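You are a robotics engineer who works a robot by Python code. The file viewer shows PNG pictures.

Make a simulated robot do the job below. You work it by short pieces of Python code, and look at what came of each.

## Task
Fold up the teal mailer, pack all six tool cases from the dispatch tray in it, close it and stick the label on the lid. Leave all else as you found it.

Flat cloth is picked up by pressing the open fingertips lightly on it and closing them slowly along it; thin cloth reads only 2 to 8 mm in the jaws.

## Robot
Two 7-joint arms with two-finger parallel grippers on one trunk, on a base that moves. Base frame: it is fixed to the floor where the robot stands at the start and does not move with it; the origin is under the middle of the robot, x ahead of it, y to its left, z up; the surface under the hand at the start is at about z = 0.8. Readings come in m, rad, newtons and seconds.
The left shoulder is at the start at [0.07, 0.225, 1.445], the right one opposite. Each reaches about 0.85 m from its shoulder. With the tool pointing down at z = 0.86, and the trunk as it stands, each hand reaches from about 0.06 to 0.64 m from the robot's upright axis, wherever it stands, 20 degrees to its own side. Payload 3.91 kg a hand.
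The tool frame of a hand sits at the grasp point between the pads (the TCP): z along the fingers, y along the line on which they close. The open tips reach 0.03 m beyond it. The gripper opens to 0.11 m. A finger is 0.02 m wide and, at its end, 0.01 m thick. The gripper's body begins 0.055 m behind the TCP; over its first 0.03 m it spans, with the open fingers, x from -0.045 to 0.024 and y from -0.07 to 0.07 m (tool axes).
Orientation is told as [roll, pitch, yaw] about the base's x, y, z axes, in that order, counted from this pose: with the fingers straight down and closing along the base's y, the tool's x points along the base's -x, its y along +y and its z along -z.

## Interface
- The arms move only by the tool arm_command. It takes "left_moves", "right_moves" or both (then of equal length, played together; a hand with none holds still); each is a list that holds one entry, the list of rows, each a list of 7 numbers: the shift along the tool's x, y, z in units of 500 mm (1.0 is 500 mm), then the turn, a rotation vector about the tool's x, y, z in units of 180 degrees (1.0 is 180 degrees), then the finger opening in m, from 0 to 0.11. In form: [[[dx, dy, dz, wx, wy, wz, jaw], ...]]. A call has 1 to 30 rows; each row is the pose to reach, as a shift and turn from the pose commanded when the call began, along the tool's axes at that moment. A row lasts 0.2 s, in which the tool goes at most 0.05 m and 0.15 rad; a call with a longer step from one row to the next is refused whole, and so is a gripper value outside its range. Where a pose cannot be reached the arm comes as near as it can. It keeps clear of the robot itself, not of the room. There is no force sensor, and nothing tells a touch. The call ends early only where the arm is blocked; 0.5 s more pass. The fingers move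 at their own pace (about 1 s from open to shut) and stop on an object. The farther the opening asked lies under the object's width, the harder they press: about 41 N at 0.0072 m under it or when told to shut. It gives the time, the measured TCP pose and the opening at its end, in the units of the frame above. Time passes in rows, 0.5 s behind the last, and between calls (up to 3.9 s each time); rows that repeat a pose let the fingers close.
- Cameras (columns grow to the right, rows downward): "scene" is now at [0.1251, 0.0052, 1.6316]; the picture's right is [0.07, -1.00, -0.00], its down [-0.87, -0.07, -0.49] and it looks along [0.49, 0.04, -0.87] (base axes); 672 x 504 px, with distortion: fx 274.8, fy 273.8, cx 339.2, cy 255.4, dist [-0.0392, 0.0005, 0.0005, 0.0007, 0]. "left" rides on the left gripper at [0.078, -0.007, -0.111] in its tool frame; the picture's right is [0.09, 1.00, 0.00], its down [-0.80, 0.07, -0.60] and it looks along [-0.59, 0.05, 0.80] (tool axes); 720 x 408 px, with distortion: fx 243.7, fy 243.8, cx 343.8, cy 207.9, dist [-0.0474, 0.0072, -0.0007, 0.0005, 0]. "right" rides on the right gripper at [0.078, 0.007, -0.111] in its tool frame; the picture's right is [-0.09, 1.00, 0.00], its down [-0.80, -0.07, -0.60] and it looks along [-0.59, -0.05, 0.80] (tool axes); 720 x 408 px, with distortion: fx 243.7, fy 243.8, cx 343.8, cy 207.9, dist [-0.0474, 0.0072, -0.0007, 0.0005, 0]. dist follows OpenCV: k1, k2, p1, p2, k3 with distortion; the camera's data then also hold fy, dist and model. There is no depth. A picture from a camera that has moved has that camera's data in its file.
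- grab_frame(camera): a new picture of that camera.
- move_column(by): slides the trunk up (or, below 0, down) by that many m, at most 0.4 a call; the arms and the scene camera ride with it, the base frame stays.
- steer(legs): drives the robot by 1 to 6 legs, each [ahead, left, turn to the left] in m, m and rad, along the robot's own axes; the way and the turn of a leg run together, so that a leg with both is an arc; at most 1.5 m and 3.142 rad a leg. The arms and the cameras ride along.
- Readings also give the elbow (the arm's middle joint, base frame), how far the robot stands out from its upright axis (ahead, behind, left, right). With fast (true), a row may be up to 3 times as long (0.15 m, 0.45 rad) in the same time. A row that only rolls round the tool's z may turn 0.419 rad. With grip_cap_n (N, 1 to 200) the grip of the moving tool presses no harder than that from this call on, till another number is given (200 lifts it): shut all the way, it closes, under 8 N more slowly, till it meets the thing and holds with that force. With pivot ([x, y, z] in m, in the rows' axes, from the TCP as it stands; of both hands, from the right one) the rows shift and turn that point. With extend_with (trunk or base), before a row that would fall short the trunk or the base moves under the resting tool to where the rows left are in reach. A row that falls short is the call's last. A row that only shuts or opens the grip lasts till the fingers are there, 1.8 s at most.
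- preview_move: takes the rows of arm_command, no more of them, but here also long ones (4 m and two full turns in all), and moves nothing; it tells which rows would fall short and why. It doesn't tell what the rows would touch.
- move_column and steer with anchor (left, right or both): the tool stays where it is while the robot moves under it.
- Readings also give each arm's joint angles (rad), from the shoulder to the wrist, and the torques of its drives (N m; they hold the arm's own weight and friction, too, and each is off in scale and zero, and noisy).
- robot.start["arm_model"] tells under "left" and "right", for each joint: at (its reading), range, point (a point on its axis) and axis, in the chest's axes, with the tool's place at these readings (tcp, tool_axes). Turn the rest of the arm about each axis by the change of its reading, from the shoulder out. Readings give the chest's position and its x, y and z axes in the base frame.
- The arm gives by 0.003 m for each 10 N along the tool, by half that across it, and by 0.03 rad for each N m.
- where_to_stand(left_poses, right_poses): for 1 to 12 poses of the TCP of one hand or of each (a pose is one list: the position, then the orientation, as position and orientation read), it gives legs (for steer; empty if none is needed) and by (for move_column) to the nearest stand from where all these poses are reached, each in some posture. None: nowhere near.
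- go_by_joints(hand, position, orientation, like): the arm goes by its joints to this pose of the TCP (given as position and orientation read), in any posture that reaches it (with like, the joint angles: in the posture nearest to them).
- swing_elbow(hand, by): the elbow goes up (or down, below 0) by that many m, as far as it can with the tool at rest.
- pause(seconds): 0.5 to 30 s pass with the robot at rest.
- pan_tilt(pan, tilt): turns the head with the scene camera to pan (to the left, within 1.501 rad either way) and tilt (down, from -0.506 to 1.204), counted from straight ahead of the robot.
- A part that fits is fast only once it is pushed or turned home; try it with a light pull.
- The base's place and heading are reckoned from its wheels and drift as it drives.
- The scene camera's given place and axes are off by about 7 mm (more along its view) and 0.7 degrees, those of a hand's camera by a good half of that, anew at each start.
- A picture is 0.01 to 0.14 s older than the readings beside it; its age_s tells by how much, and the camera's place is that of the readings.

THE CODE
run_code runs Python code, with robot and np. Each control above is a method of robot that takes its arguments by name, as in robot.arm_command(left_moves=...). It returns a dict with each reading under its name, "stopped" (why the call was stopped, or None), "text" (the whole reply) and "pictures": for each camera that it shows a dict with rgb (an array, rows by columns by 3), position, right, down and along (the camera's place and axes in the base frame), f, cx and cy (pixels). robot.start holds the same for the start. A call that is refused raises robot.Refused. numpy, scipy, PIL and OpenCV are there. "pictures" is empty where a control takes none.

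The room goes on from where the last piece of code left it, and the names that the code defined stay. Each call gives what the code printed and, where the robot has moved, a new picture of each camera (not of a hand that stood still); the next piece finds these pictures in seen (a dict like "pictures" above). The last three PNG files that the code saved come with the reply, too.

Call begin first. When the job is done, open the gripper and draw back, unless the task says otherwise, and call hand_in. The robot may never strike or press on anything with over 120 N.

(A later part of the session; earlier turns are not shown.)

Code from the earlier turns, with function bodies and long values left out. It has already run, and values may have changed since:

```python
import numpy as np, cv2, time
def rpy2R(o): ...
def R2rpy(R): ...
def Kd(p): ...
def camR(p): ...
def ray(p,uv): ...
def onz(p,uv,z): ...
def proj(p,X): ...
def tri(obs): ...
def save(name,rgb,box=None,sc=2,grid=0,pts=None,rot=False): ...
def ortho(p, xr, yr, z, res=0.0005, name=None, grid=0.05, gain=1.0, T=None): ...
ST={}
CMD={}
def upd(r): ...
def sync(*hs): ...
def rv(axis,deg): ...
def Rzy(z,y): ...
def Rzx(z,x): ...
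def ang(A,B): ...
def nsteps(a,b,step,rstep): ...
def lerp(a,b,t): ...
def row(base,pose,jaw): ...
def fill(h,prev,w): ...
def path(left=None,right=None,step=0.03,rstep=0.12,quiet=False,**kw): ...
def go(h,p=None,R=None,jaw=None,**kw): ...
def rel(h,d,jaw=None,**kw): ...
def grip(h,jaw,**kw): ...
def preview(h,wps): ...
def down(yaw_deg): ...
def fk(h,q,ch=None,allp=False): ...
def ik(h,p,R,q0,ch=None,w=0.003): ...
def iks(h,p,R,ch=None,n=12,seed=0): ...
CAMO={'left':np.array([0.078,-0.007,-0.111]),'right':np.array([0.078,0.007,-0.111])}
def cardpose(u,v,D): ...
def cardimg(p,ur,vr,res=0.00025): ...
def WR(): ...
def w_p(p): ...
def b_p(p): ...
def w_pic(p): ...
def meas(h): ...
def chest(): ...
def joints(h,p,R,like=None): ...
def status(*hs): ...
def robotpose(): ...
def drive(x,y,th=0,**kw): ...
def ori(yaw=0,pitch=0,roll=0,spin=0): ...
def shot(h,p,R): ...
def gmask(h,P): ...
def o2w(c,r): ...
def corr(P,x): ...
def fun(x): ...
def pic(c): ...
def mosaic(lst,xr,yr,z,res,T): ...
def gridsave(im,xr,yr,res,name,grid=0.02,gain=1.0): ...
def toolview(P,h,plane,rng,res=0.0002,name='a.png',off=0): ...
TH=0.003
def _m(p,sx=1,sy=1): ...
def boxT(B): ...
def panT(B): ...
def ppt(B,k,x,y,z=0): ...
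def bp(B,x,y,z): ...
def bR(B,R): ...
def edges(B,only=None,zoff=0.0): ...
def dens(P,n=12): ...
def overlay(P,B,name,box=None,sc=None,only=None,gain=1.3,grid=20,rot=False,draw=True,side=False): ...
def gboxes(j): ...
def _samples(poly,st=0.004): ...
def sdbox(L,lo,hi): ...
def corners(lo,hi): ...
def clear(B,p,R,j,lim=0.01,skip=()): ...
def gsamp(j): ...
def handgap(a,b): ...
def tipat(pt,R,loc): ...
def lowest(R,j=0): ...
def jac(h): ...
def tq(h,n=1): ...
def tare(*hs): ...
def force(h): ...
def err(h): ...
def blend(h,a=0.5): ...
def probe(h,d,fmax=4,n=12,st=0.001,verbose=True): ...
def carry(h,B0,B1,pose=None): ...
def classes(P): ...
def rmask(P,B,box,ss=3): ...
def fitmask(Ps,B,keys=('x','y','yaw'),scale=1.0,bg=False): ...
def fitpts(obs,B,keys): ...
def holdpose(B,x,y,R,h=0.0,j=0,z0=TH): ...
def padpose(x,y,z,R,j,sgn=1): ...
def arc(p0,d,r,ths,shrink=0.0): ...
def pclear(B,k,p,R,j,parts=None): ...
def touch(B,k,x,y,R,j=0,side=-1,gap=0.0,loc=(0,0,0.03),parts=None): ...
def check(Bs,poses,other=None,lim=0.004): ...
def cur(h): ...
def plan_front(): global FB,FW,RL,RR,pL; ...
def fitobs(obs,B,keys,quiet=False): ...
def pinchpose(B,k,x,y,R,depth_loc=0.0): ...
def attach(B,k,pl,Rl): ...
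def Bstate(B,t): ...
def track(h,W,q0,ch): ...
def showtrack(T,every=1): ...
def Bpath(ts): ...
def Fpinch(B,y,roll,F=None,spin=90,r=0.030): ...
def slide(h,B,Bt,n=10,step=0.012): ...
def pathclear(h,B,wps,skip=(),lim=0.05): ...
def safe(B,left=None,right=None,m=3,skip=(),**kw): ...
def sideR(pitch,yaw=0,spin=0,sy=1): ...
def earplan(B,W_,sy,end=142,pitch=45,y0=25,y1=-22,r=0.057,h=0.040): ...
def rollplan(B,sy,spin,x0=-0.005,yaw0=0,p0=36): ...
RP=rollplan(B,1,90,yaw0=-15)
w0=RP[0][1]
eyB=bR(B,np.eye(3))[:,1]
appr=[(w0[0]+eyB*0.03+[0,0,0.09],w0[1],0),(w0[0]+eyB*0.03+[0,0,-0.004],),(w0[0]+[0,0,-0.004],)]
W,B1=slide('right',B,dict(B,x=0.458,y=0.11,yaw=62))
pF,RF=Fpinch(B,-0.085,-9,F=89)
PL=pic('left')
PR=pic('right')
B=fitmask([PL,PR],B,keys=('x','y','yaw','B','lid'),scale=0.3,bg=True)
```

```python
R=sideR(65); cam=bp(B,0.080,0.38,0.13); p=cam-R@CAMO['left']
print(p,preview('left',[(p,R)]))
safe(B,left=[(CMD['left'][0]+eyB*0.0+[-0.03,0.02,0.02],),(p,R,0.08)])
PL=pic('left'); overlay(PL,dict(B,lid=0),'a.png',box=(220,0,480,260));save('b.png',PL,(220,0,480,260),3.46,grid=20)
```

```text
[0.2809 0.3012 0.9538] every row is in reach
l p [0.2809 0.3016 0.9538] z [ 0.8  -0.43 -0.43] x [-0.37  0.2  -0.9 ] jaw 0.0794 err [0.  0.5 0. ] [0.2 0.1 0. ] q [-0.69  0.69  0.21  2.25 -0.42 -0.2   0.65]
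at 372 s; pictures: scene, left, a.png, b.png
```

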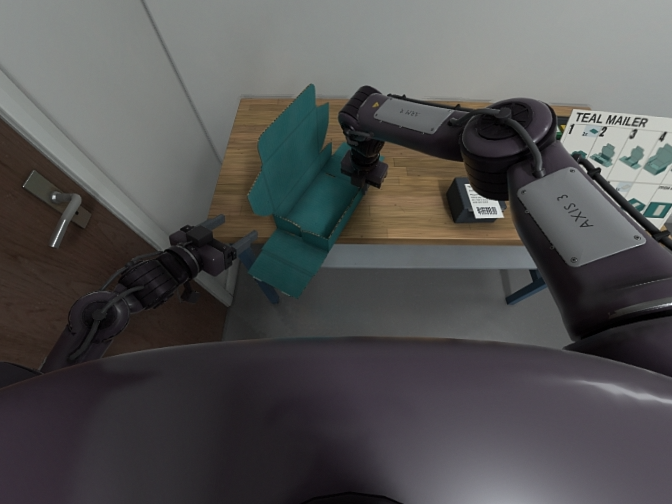

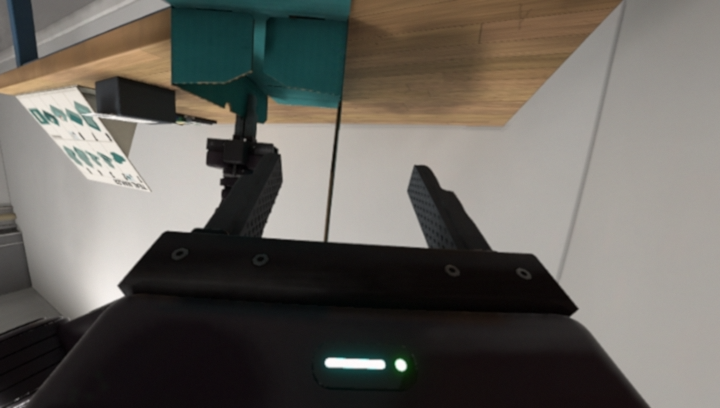

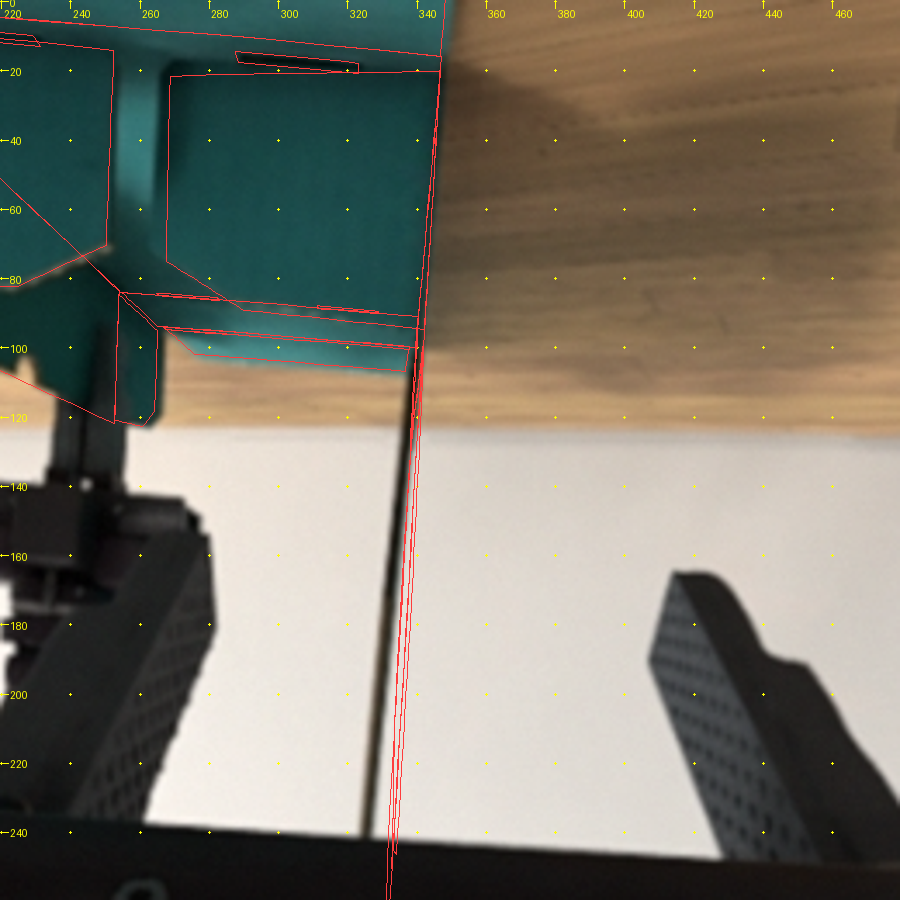

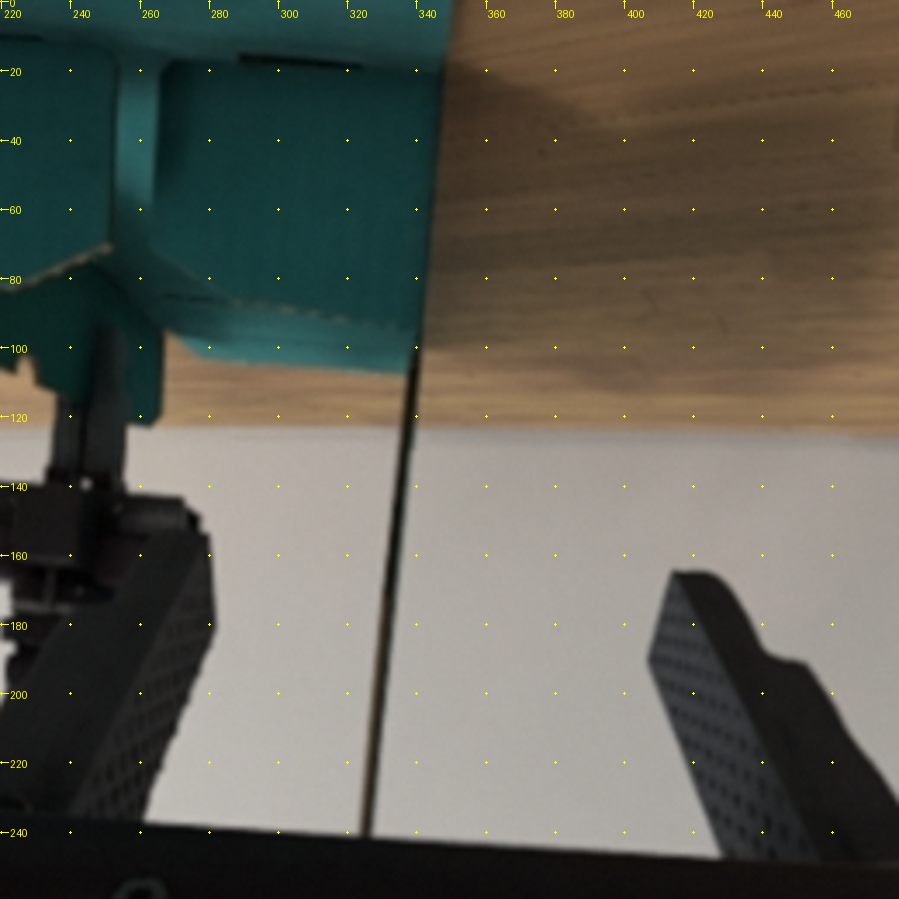

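```python
B['lid']=2.5
RP=rollplan(B,1,90,yaw0=0,p0=40)
print([handgap(w,cur('right')) for b,w in RP[-9:]])
w0=RP[0][1]; eyB=bR(B,np.eye(3))[:,1]
appr=[(w0[0]+eyB*0.03+[0,0,0.09],w0[1],0),(w0[0]+eyB*0.035+[0,0,-0.006],),(w0[0]+[0,0,-0.006],)]
print(pathclear('left',B,appr)); t=preview('left',appr+[w for b,w in RP]); print(t)
if 'every' in t:
    safe(B,left=appr); blend('left'); tare('left')
    path(left=[w for b,w in RP[:6]],step=0.012); print(force('left'))
    PL=pic('left');PS=pic('scene');overlay(PL,RP[5][0],'a.png',box=(100,0,620,260));overlay(PS,RP[5][0],'b.png')
```

```text
[np.float64(97.9), np.float64(90.8), np.float64(85.2), np.float64(80.7), np.float64(72.1), np.float64(63.8), np.float64(68.0), np.float64(72.2), np.float64(76.4)]
[(40.2, 'wL', 'tip-'), (18.2, 'IL', 'tip-'), (3.9, 'IL', 'fin-')]
every row is in reach
l p [0.2018 0.2376 0.7889] z [ 0.57 -0.3  -0.77] x [-0.47 -0.88 -0.  ] jaw 0.0 err [-0.8 -1.2  2.1] [0.3 0.1 0.2] q [-0.67  0.22 -0.    2.06 -0.44 -0.63  1.67]
l p [0.2593 0.2073 0.9226] z [ 0.55 -0.29 -0.79] x [-0.47 -0.88 -0.  ] jaw 0.0 err [-0.8 -0.7 -0.4] [ 0.2 -0.2  0.2] q [-0.32  0.15  0.06  2.27 -1.07 -1.08  2.28]
[-9.1793  1.6889  2.734 ]
at 381 s; pictures: scene, left, a.png, b.png
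```

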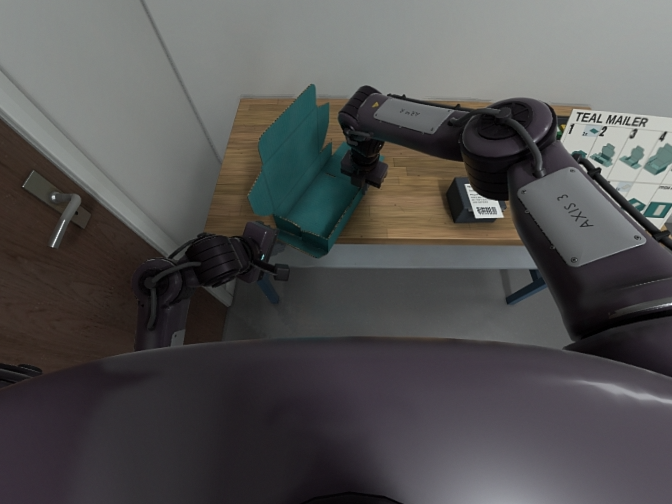

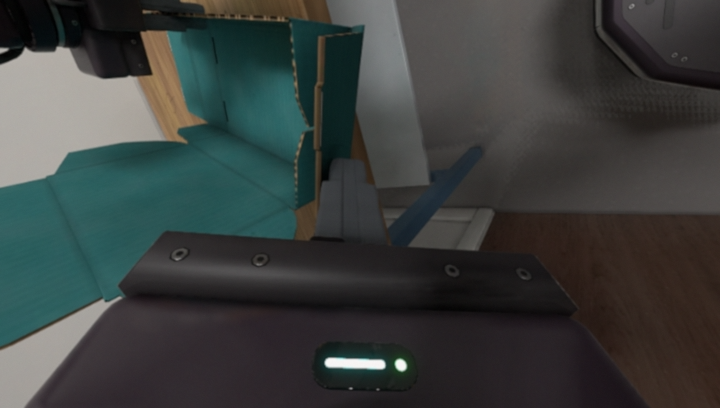

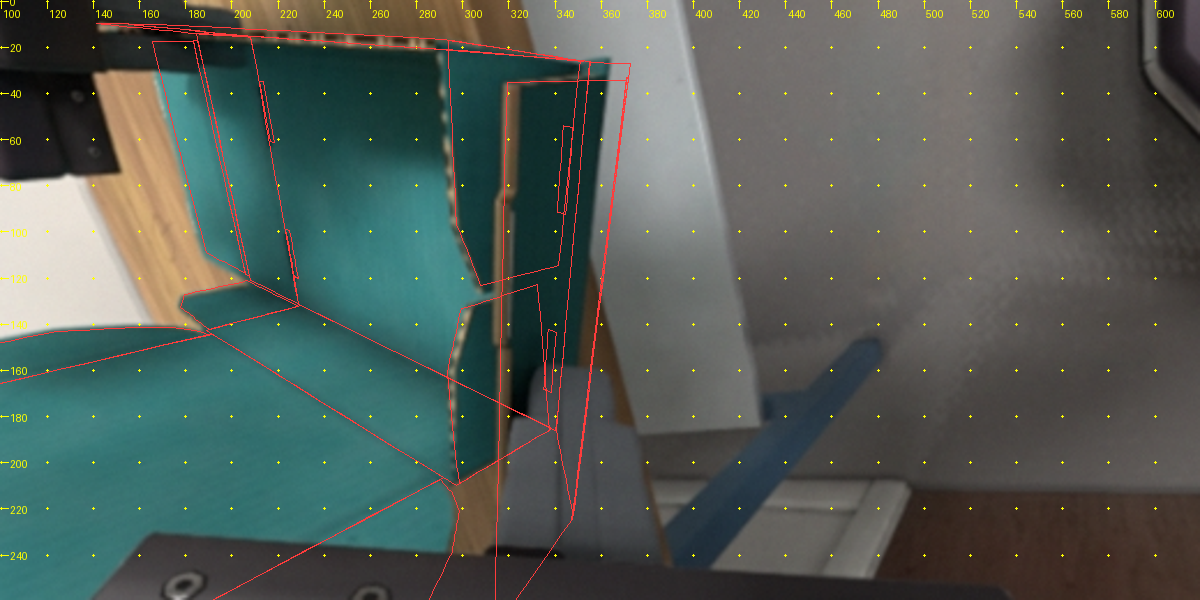

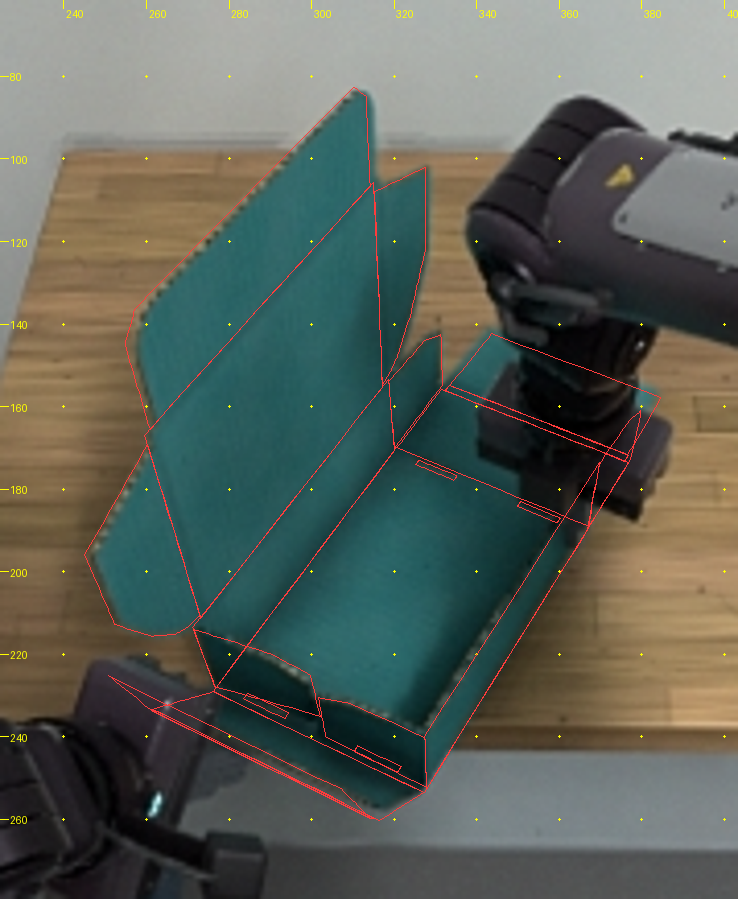

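```python
for i in (6,7,8,9):
    path(left=[RP[i][1]],step=0.006,quiet=True); print(RP[i][0]['SL'],force('left').round(1),err('left').round(1),ST['left_grip_width'])
    if i==7: overlay(pic('scene'),RP[i][0],'c.png')
status('left')
PL=pic('left');PS=pic('scene');overlay(PL,RP[9][0],'a.png',box=(100,0,620,260));overlay(PS,RP[9][0],'b.png')
```

```text
55 [-10.3   1.8   1.4] [-0.5  0.7 -1.5] 0.0
65 [-18.3   7.9   1.9] [-1.7  2.7 -2.1] 0.0286
75 [-9.6  0.7  0.9] [-0.6  1.  -0.7] 0.0622
85 [-11.6   2.5   0.8] [-0.9  0.1 -1.9] 0.062
l p [0.3106 0.1804 0.9234] z [ 0.52 -0.28 -0.81] x [-0.47 -0.88  0.  ] jaw 0.062 err [-0.9  0.1 -1.9] [-0.2 -0.   0.2] q [-0.09  0.08 -0.02  2.09 -1.12 -1.2   2.32]
at 385 s; pictures: scene, left, c.png, a.png, b.png
```

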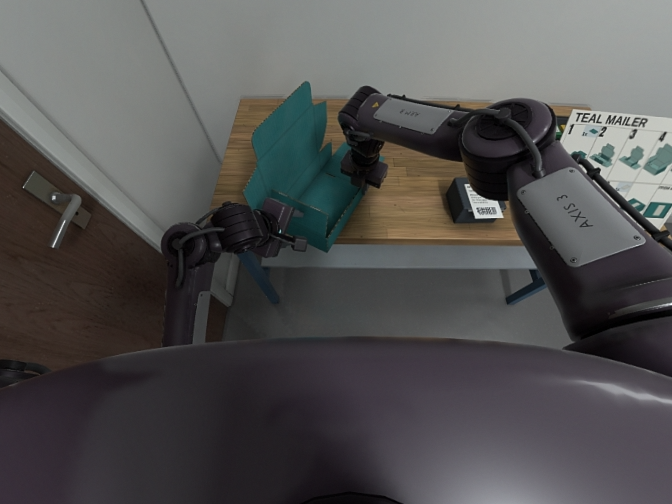

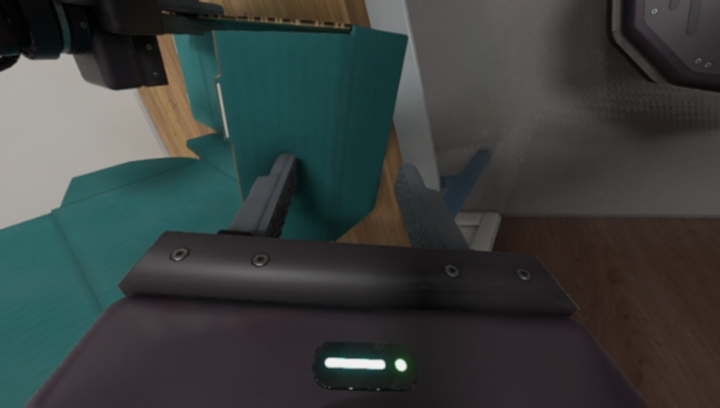

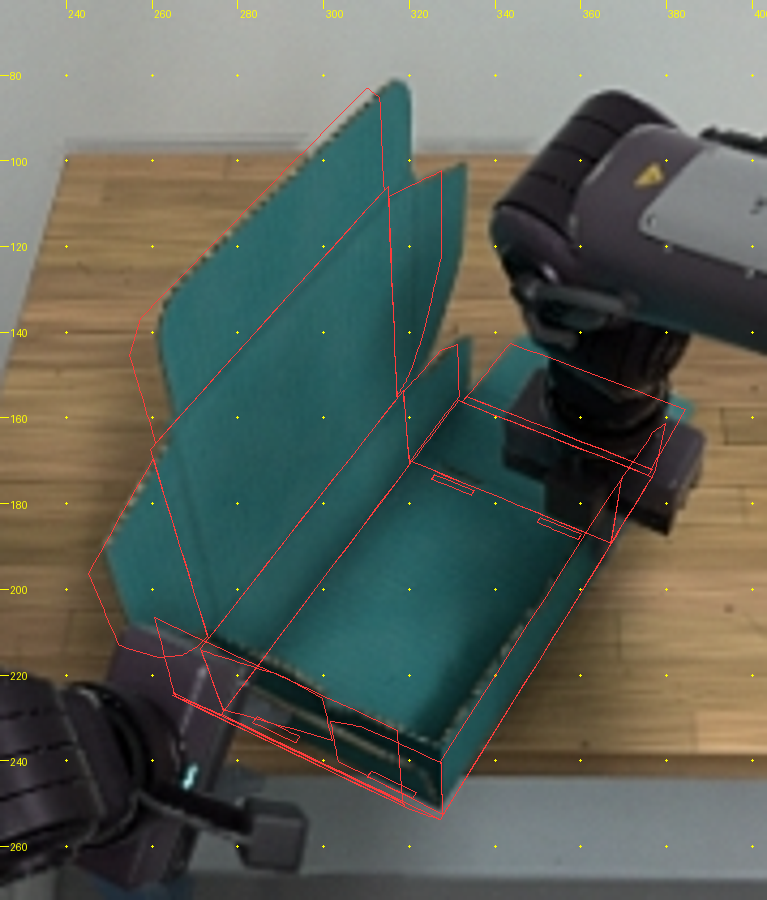

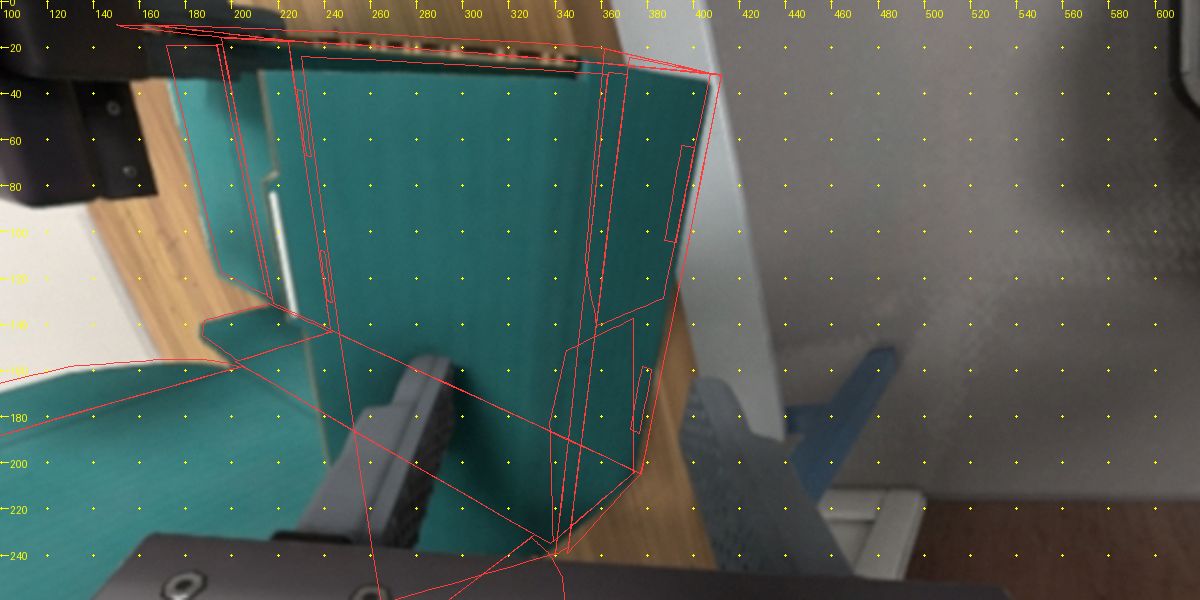

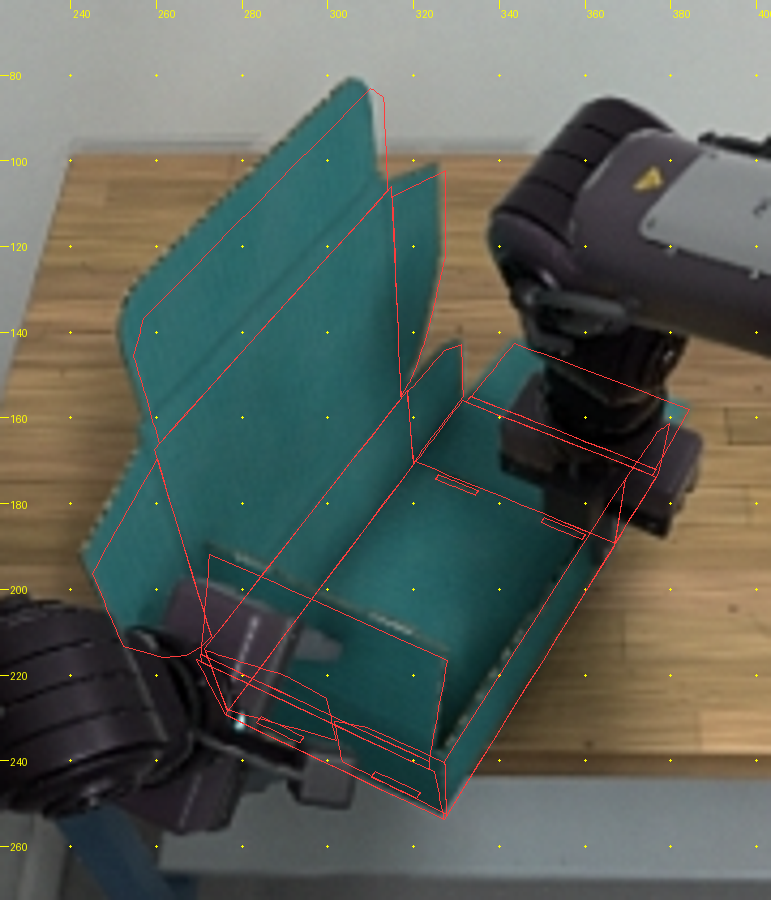

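```python
for i in (10,11,12,13,14):
    path(left=[RP[i][1]],step=0.006,quiet=True); print(RP[i][0]['spL']*2,force('left').round(1),err('left').round(1),ST['left_grip_width'])
status()
PL=pic('left');PS=pic('scene');PR=pic('right');overlay(PL,RP[14][0],'a.png',box=(100,0,620,260));overlay(PS,RP[14][0],'b.png');overlay(PR,RP[14][0],'c.png',box=(0,0,600,260))
```

```text
36.0 [-14.7   4.1   0.2] [-0.7  0.4 -1.9] 0.0614
50.0 [-12.4   3.3  -0. ] [-1.3 -1.2 -0.3] 0.0622
65.0 [-13.2   2.8  -0.1] [-0.6  0.7 -1.2] 0.0622
78.0 [-11.5   1.8  -0.6] [ 1.6  1.5 -1.2] 0.0622
90.0 [-10.5   1.8  -0.7] [0.1 0.3 0.4] 0.06
l p [0.3542 0.1577 0.8943] z [ 0.37 -0.2  -0.91] x [-0.47 -0.88  0.01] jaw 0.06 err [0.1 0.3 0.4] [-0.3  0.1  0.1] q [ 0.13 -0.08 -0.03  1.78 -1.18 -1.44  2.3 ]
r p [ 0.4895 -0.0004  0.8606] z [ 0.15 -0.06 -0.99] x [ 0.87 -0.46  0.17] jaw 0.0025 err [-0.3  0.8 -0.5] [-0.2 -0.5  0.1] q [ 1.47 -0.03 -2.12  0.71 -1.06  0.17 -0.22]
at 390 s; pictures: scene, left, a.png, b.png, c.png
```

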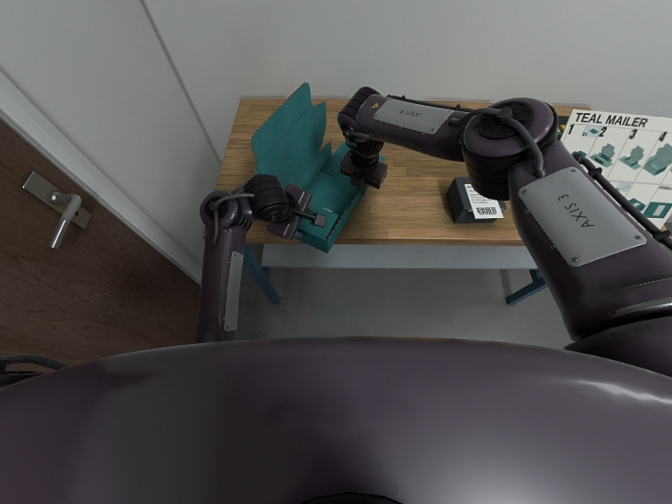

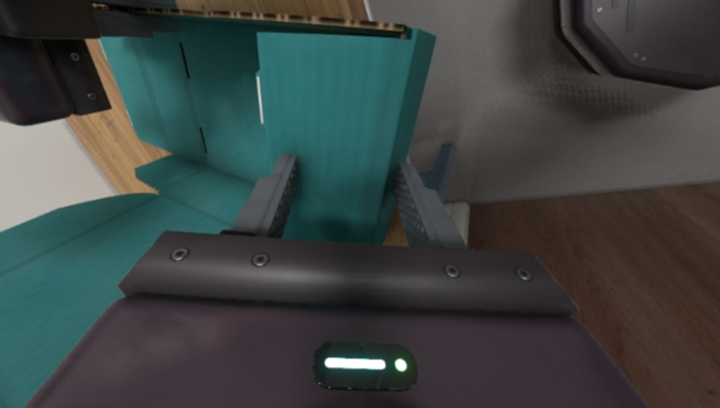

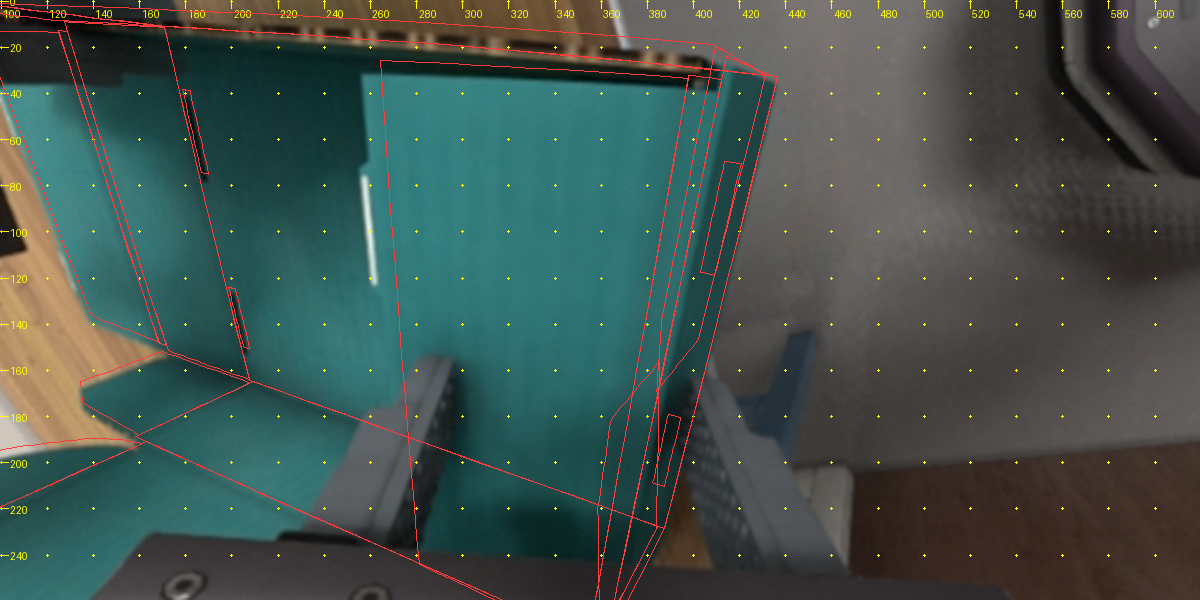

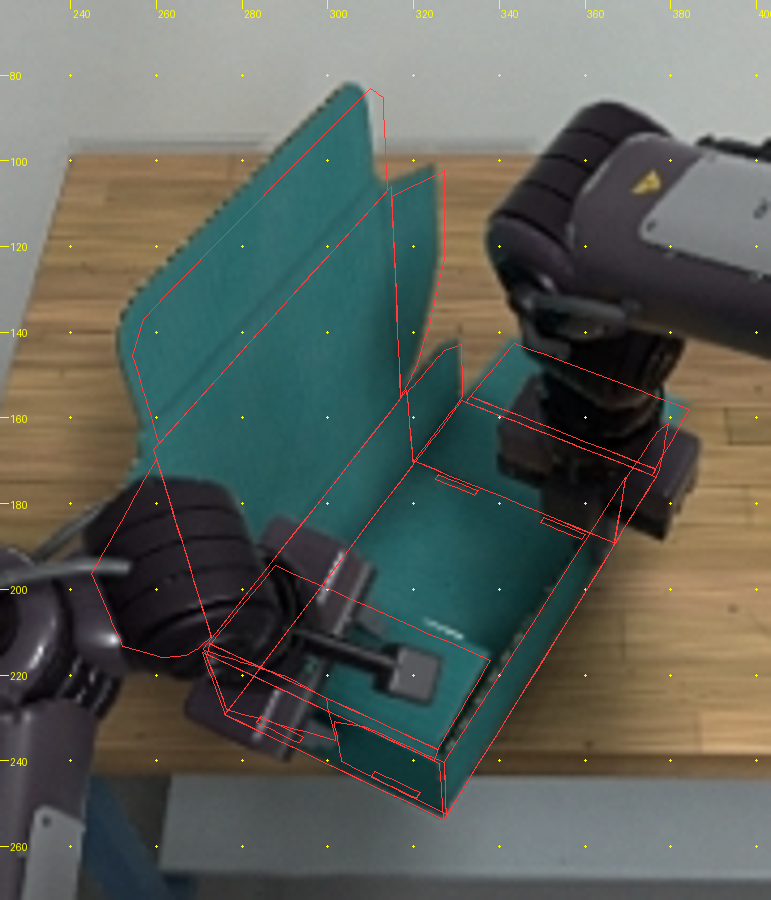

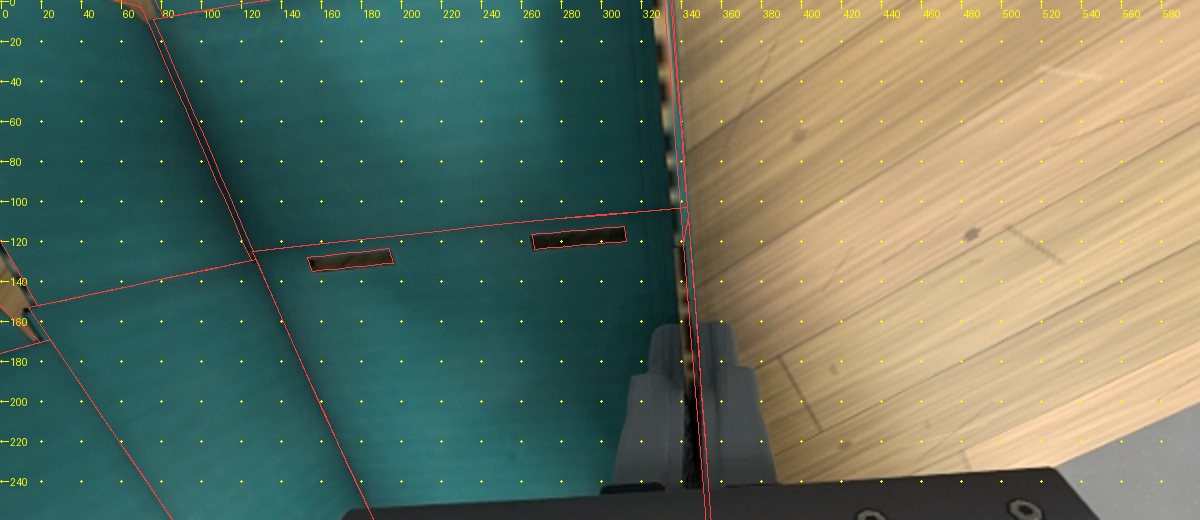

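```python
path(left=[RP[15][1][:2]+(0.060,)],step=0.006,quiet=True)
for i in (16,17,18,19,20):
    path(left=[RP[i][1]],step=0.006,rstep=0.06,quiet=True); print(RP[i][0]['spL']*2,force('left').round(1),err('left').round(1),ST['left_grip_width'])
status()
PL=pic('left');PS=pic('scene');overlay(PL,RP[20][0],'a.png',box=(150,0,550,260));save('b.png',PL,(150,0,550,260),3,grid=20)
```

```text
114.0 [-1.2  3.7 -8.3] [-0.1 -1.7 -0.8] 0.0507
126.0 [ 1.   3.3 -9.1] [-0.8 -0.6  0.5] 0.0489
138.0 [ 1.9  2.  -8.4] [1.8 0.5 1.5] 0.0421
150.0 [  2.4   2.8 -11.3] [ 1.2 -0.6  0.1] 0.0343
160.0 [  1.8   1.3 -11.9] [ 0.4 -0.2 -1.6] 0.0277
l p [0.3535 0.1577 0.859 ] z [-0.   -0.01 -1.  ] x [-0.47 -0.88  0.01] jaw 0.0277 err [ 0.4 -0.2 -1.6] [-0.3  0.2  0. ] q [ 0.24 -0.12 -0.2   1.55 -0.28 -1.81  1.57]
r p [ 0.4895 -0.0011  0.8599] z [ 0.15 -0.06 -0.99] x [ 0.87 -0.46  0.16] jaw 0.0026 err [-0.3  0.1 -1.2] [-0.2 -0.3  0.3] q [ 1.48 -0.03 -2.12  0.71 -1.06  0.18 -0.22]
at 396 s; pictures: scene, left, a.png, b.png
```

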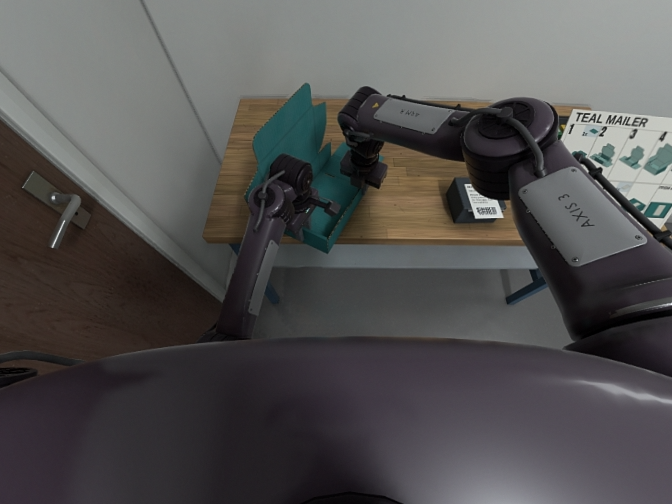

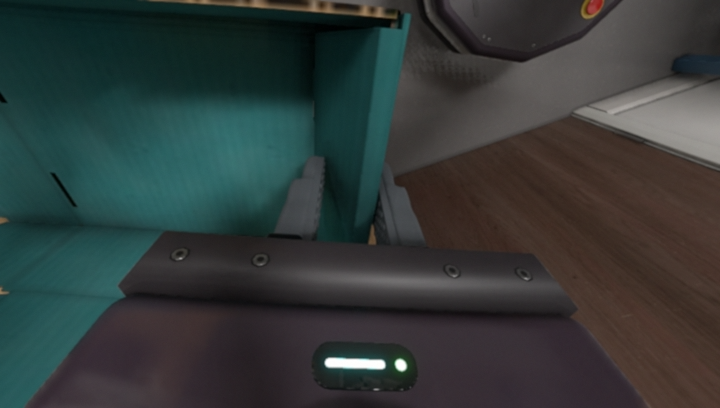

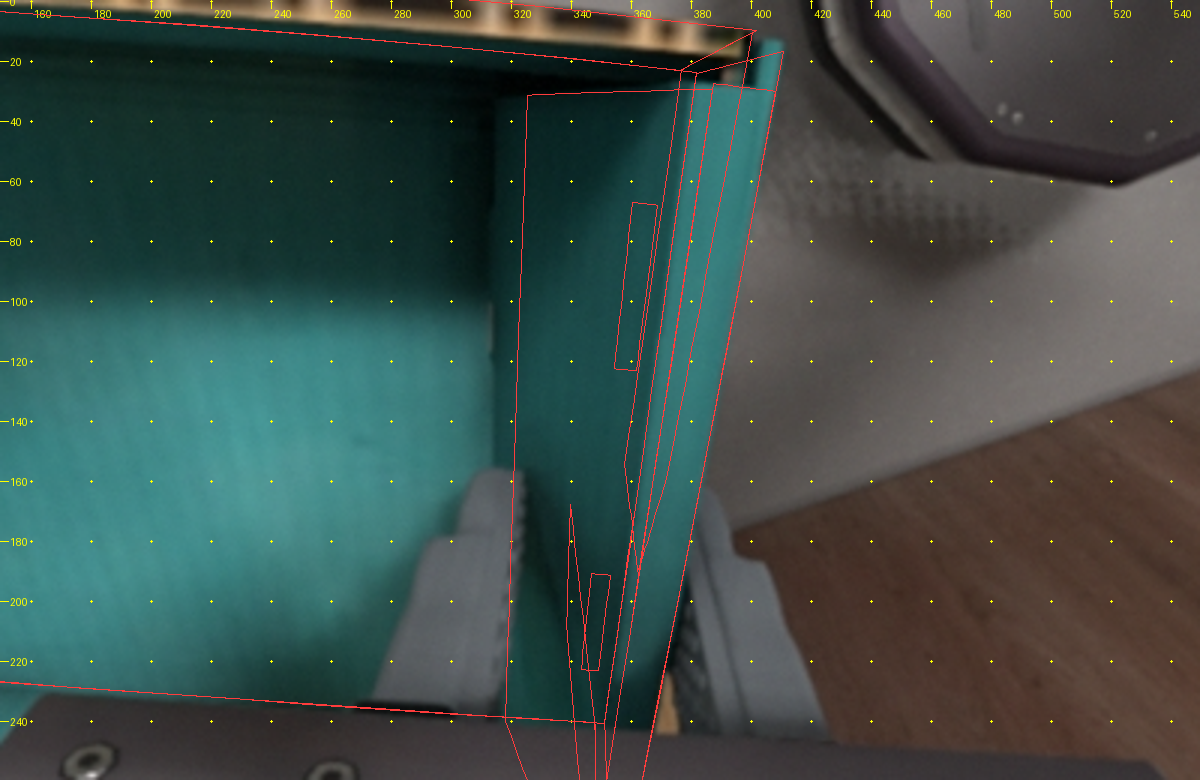

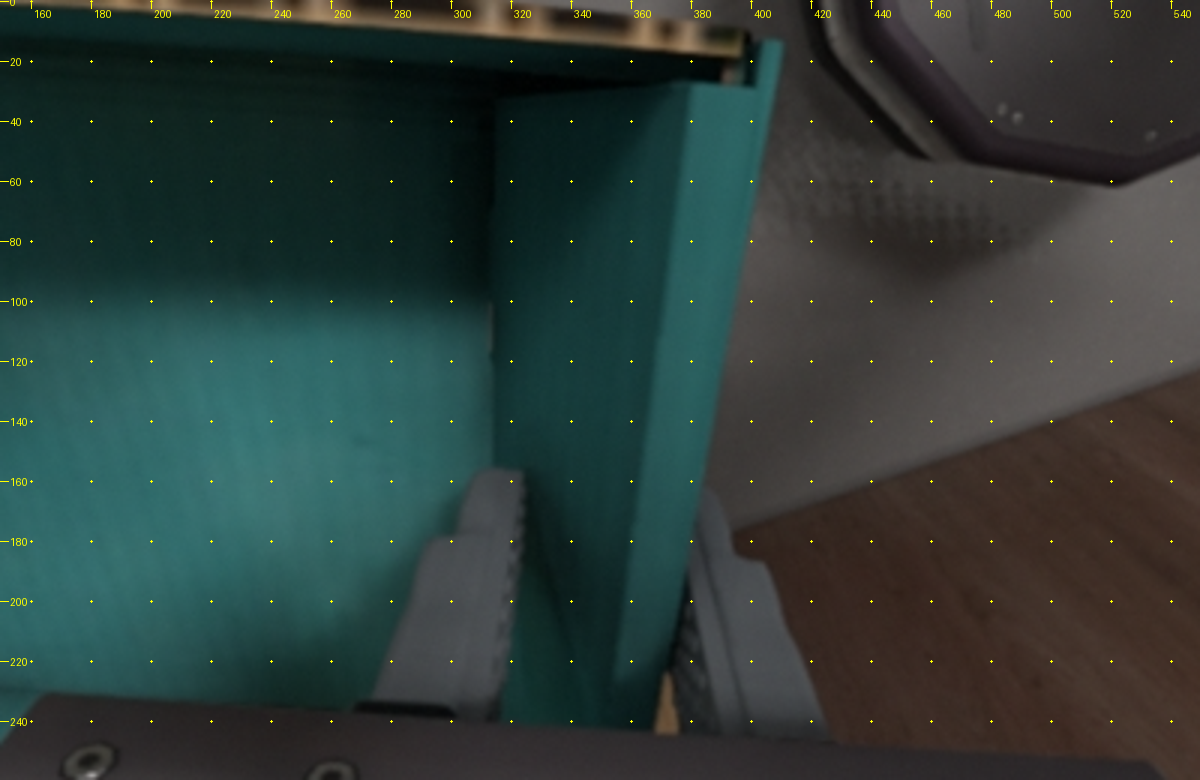

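```python
for i in (21,22):
    path(left=[RP[i][1]],step=0.004,rstep=0.06,quiet=True); print(RP[i][0]['spL']*2,force('left').round(1),err('left').round(1),ST['left_grip_width'])
save('a.png',pic('left'),(250,0,450,240),3.5,grid=20)
grip('left',0.006); grip('left',0.006)
save('b.png',pic('left'),(250,0,450,240),3.5,grid=20)
```

```text
170.0 [ 4.9  0.9 -8.9] [ 1.6 -0.8  0.5] 0.0219
180.0 [ 8.  -0.6 -6.1] [ 0.9 -1.1  3.5] 0.0176
l p [0.3469 0.1606 0.8605] z [ 0.02 -0.02 -1.  ] x [-0.47 -0.88  0.01] jaw 0.0174 err [ 0.8 -1.1  3.5] [-1.1 -1.3  0.4] q [ 0.2  -0.12 -0.2   1.59 -0.28 -1.8   1.57]
l p [0.3469 0.1607 0.8605] z [ 0.02 -0.02 -1.  ] x [-0.47 -0.88  0.01] jaw 0.0174 err [ 0.8 -1.   3.5] [-1.1 -1.3  0.4] q [ 0.2  -0.12 -0.2   1.59 -0.28 -1.8   1.57]
at 399 s; pictures: scene, left, a.png, b.png
```

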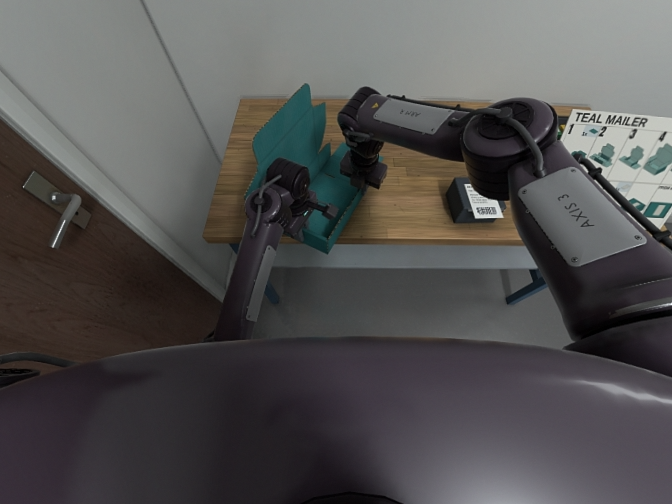

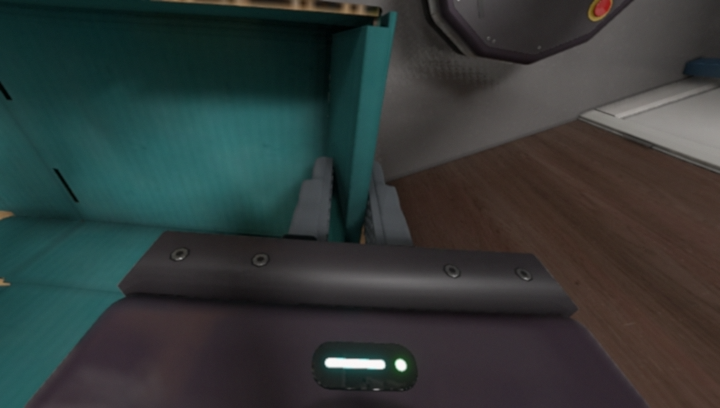

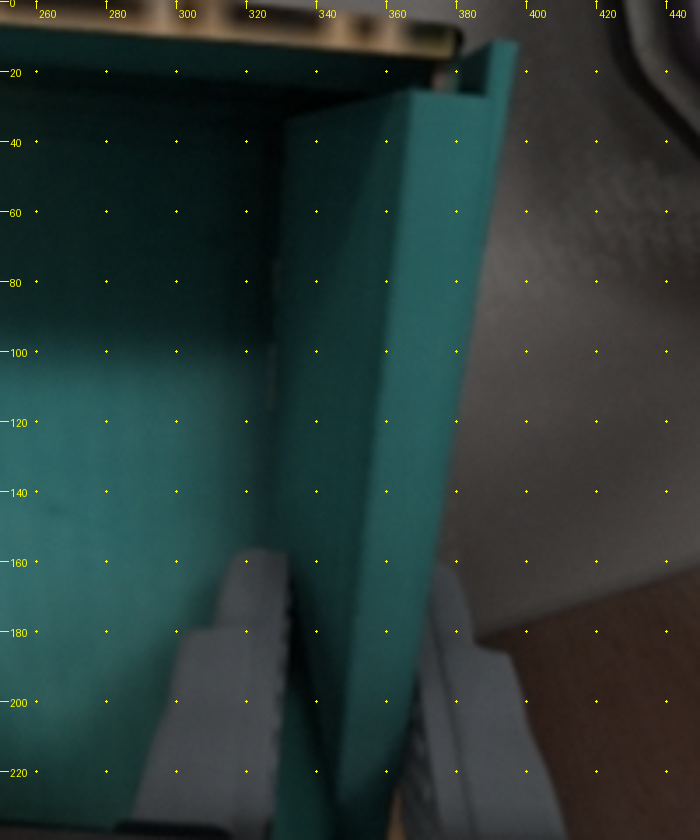

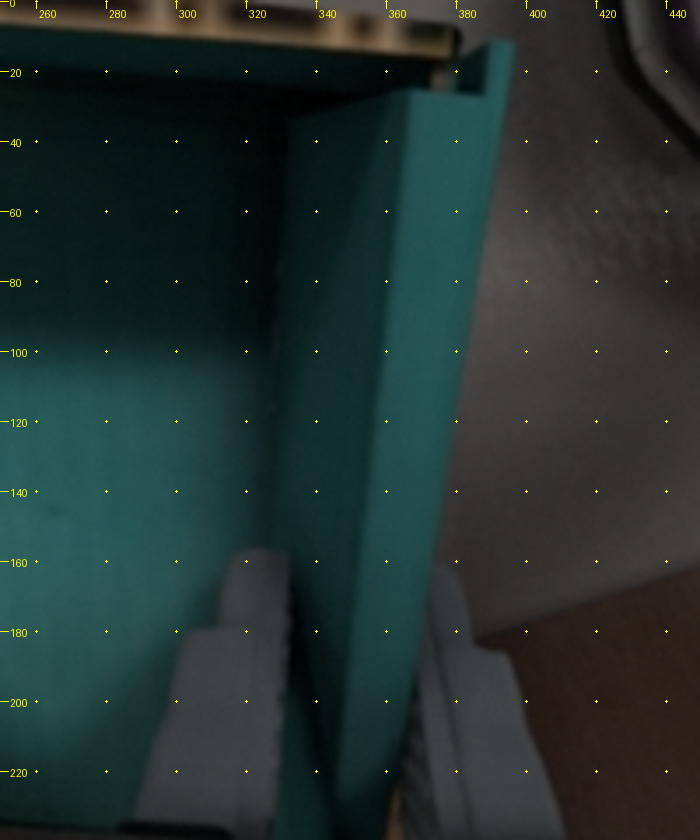

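```python
for i in range(4):
    rel('left',[0,0,0.002],quiet=True); print(ST['left_grip_width'],force('left').round(1),err('left').round(1))
status()
save('b.png',pic('left'),(250,0,450,240),3.5,grid=20)
```

```text
0.0152 [ 7.6  0.5 -9.8] [ 0.9 -1.5  0.6]
0.015 [  7.8   0.9 -12. ] [ 0.1 -0.3  1.1]
0.0146 [  6.4   0.5 -12.1] [ 0.8 -0.6 -0.8]
0.014 [  5.1   1.6 -14.8] [ 0.7 -1.4 -0.8]
l p [0.3467 0.1603 0.8642] z [ 0.01 -0.01 -1.  ] x [-0.47 -0.88  0.  ] jaw 0.014 err [ 0.7 -1.4 -0.8] [-0.4 -0.3  0.3] q [ 0.21 -0.12 -0.2   1.6  -0.28 -1.83  1.57]
r p [ 0.4876 -0.0011  0.8618] z [ 0.13 -0.05 -0.99] x [ 0.88 -0.46  0.14] jaw 0.0028 err [-2.2  0.2  0.7] [0.4 0.7 0.3] q [ 1.48 -0.03 -2.12  0.7  -1.07  0.2  -0.24]
at 401 s; pictures: scene, left, b.png
```

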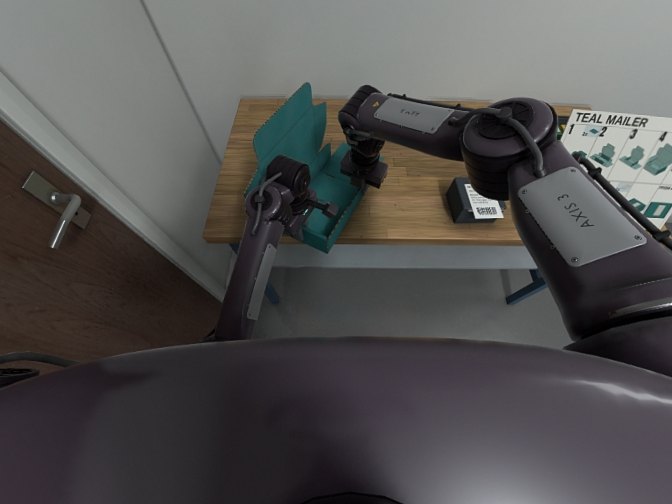

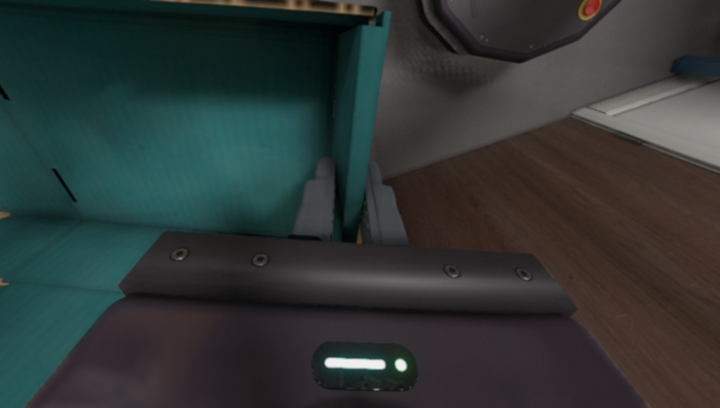

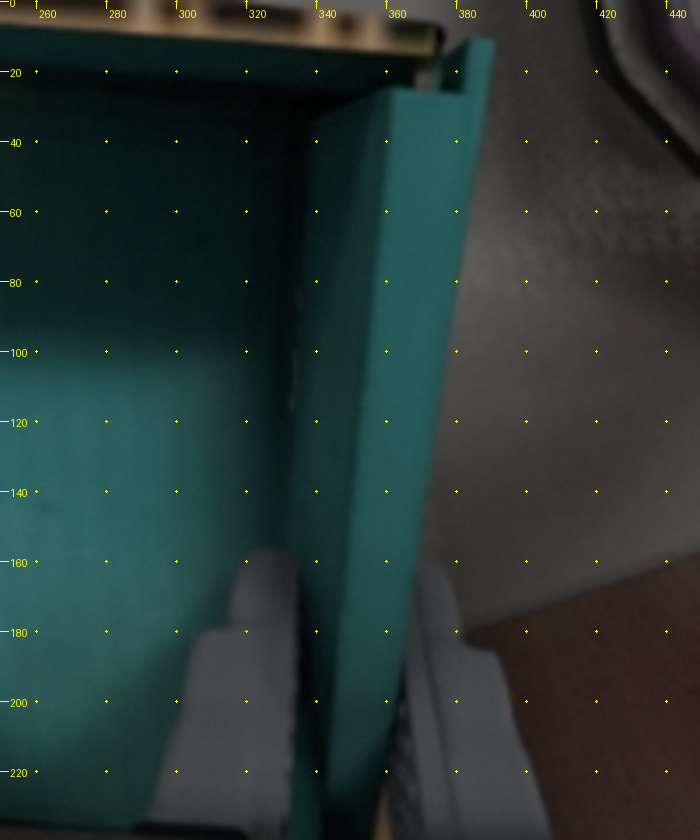

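```python
grip('left',0.0,quiet=True); print(ST['left_grip_width'])
pc,Rc=CMD['left']; exB=bR(B,np.eye(3))[:,0]; eyB=bR(B,np.eye(3))[:,1]
for k in range(2):
  for a,dz in((2.5,0.002),(0,0.0),(-1.5,-0.001),(0,0.001)):
    go('left',pc+[0,0,dz],sideR(a,0,90),quiet=True); print(a,dz,ST['left_grip_width'],force('left').round(1),err('left').round(1))
status()
save('b.png',pic('left'),(250,0,450,240),3.5,grid=20)
```

```text
0.0139
2.5 0.002 0.0102 [  0.9   2.9 -16. ] [ 0.2 -0.  -0.8]
0 0.0 0.009 [  2.4   1.1 -13.3] [-1.3  0.6 -1.3]
-1.5 -0.001 0.0086 [  3.3   1.7 -14.1] [ 0.4  0.2 -0.9]
0 0.001 0.0085 [  1.4   2.6 -15.1] [-1.   1.4 -2.9]
2.5 0.002 0.0087 [ -0.4   2.6 -16.3] [-0.5  0.7 -2.7]
0 0.0 0.0085 [  1.4   2.3 -14.8] [ 1.2 -0.3 -1.1]
-1.5 -0.001 0.0086 [  1.4   2.7 -13.6] [ 1.7 -0.3 -0.2]
0 0.001 0.0085 [  1.4   2.6 -16.6] [-0.3  1.3 -0.2]
l p [0.3457 0.163  0.8658] z [-0.01  0.   -1.  ] x [-0.47 -0.88  0.  ] jaw 0.0085 err [-0.3  1.3 -0.2] [0.2 0.6 0.3] q [ 0.22 -0.12 -0.21  1.59 -0.26 -1.84  1.56]
r p [ 0.4884 -0.0027  0.861 ] z [ 0.14 -0.05 -0.99] x [ 0.87 -0.46  0.15] jaw 0.0023 err [-1.3 -1.4 -0.1] [0.4 0.3 0.3] q [ 1.48 -0.02 -2.12  0.7  -1.07  0.19 -0.23]
at 407 s; pictures: scene, left, b.png
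```

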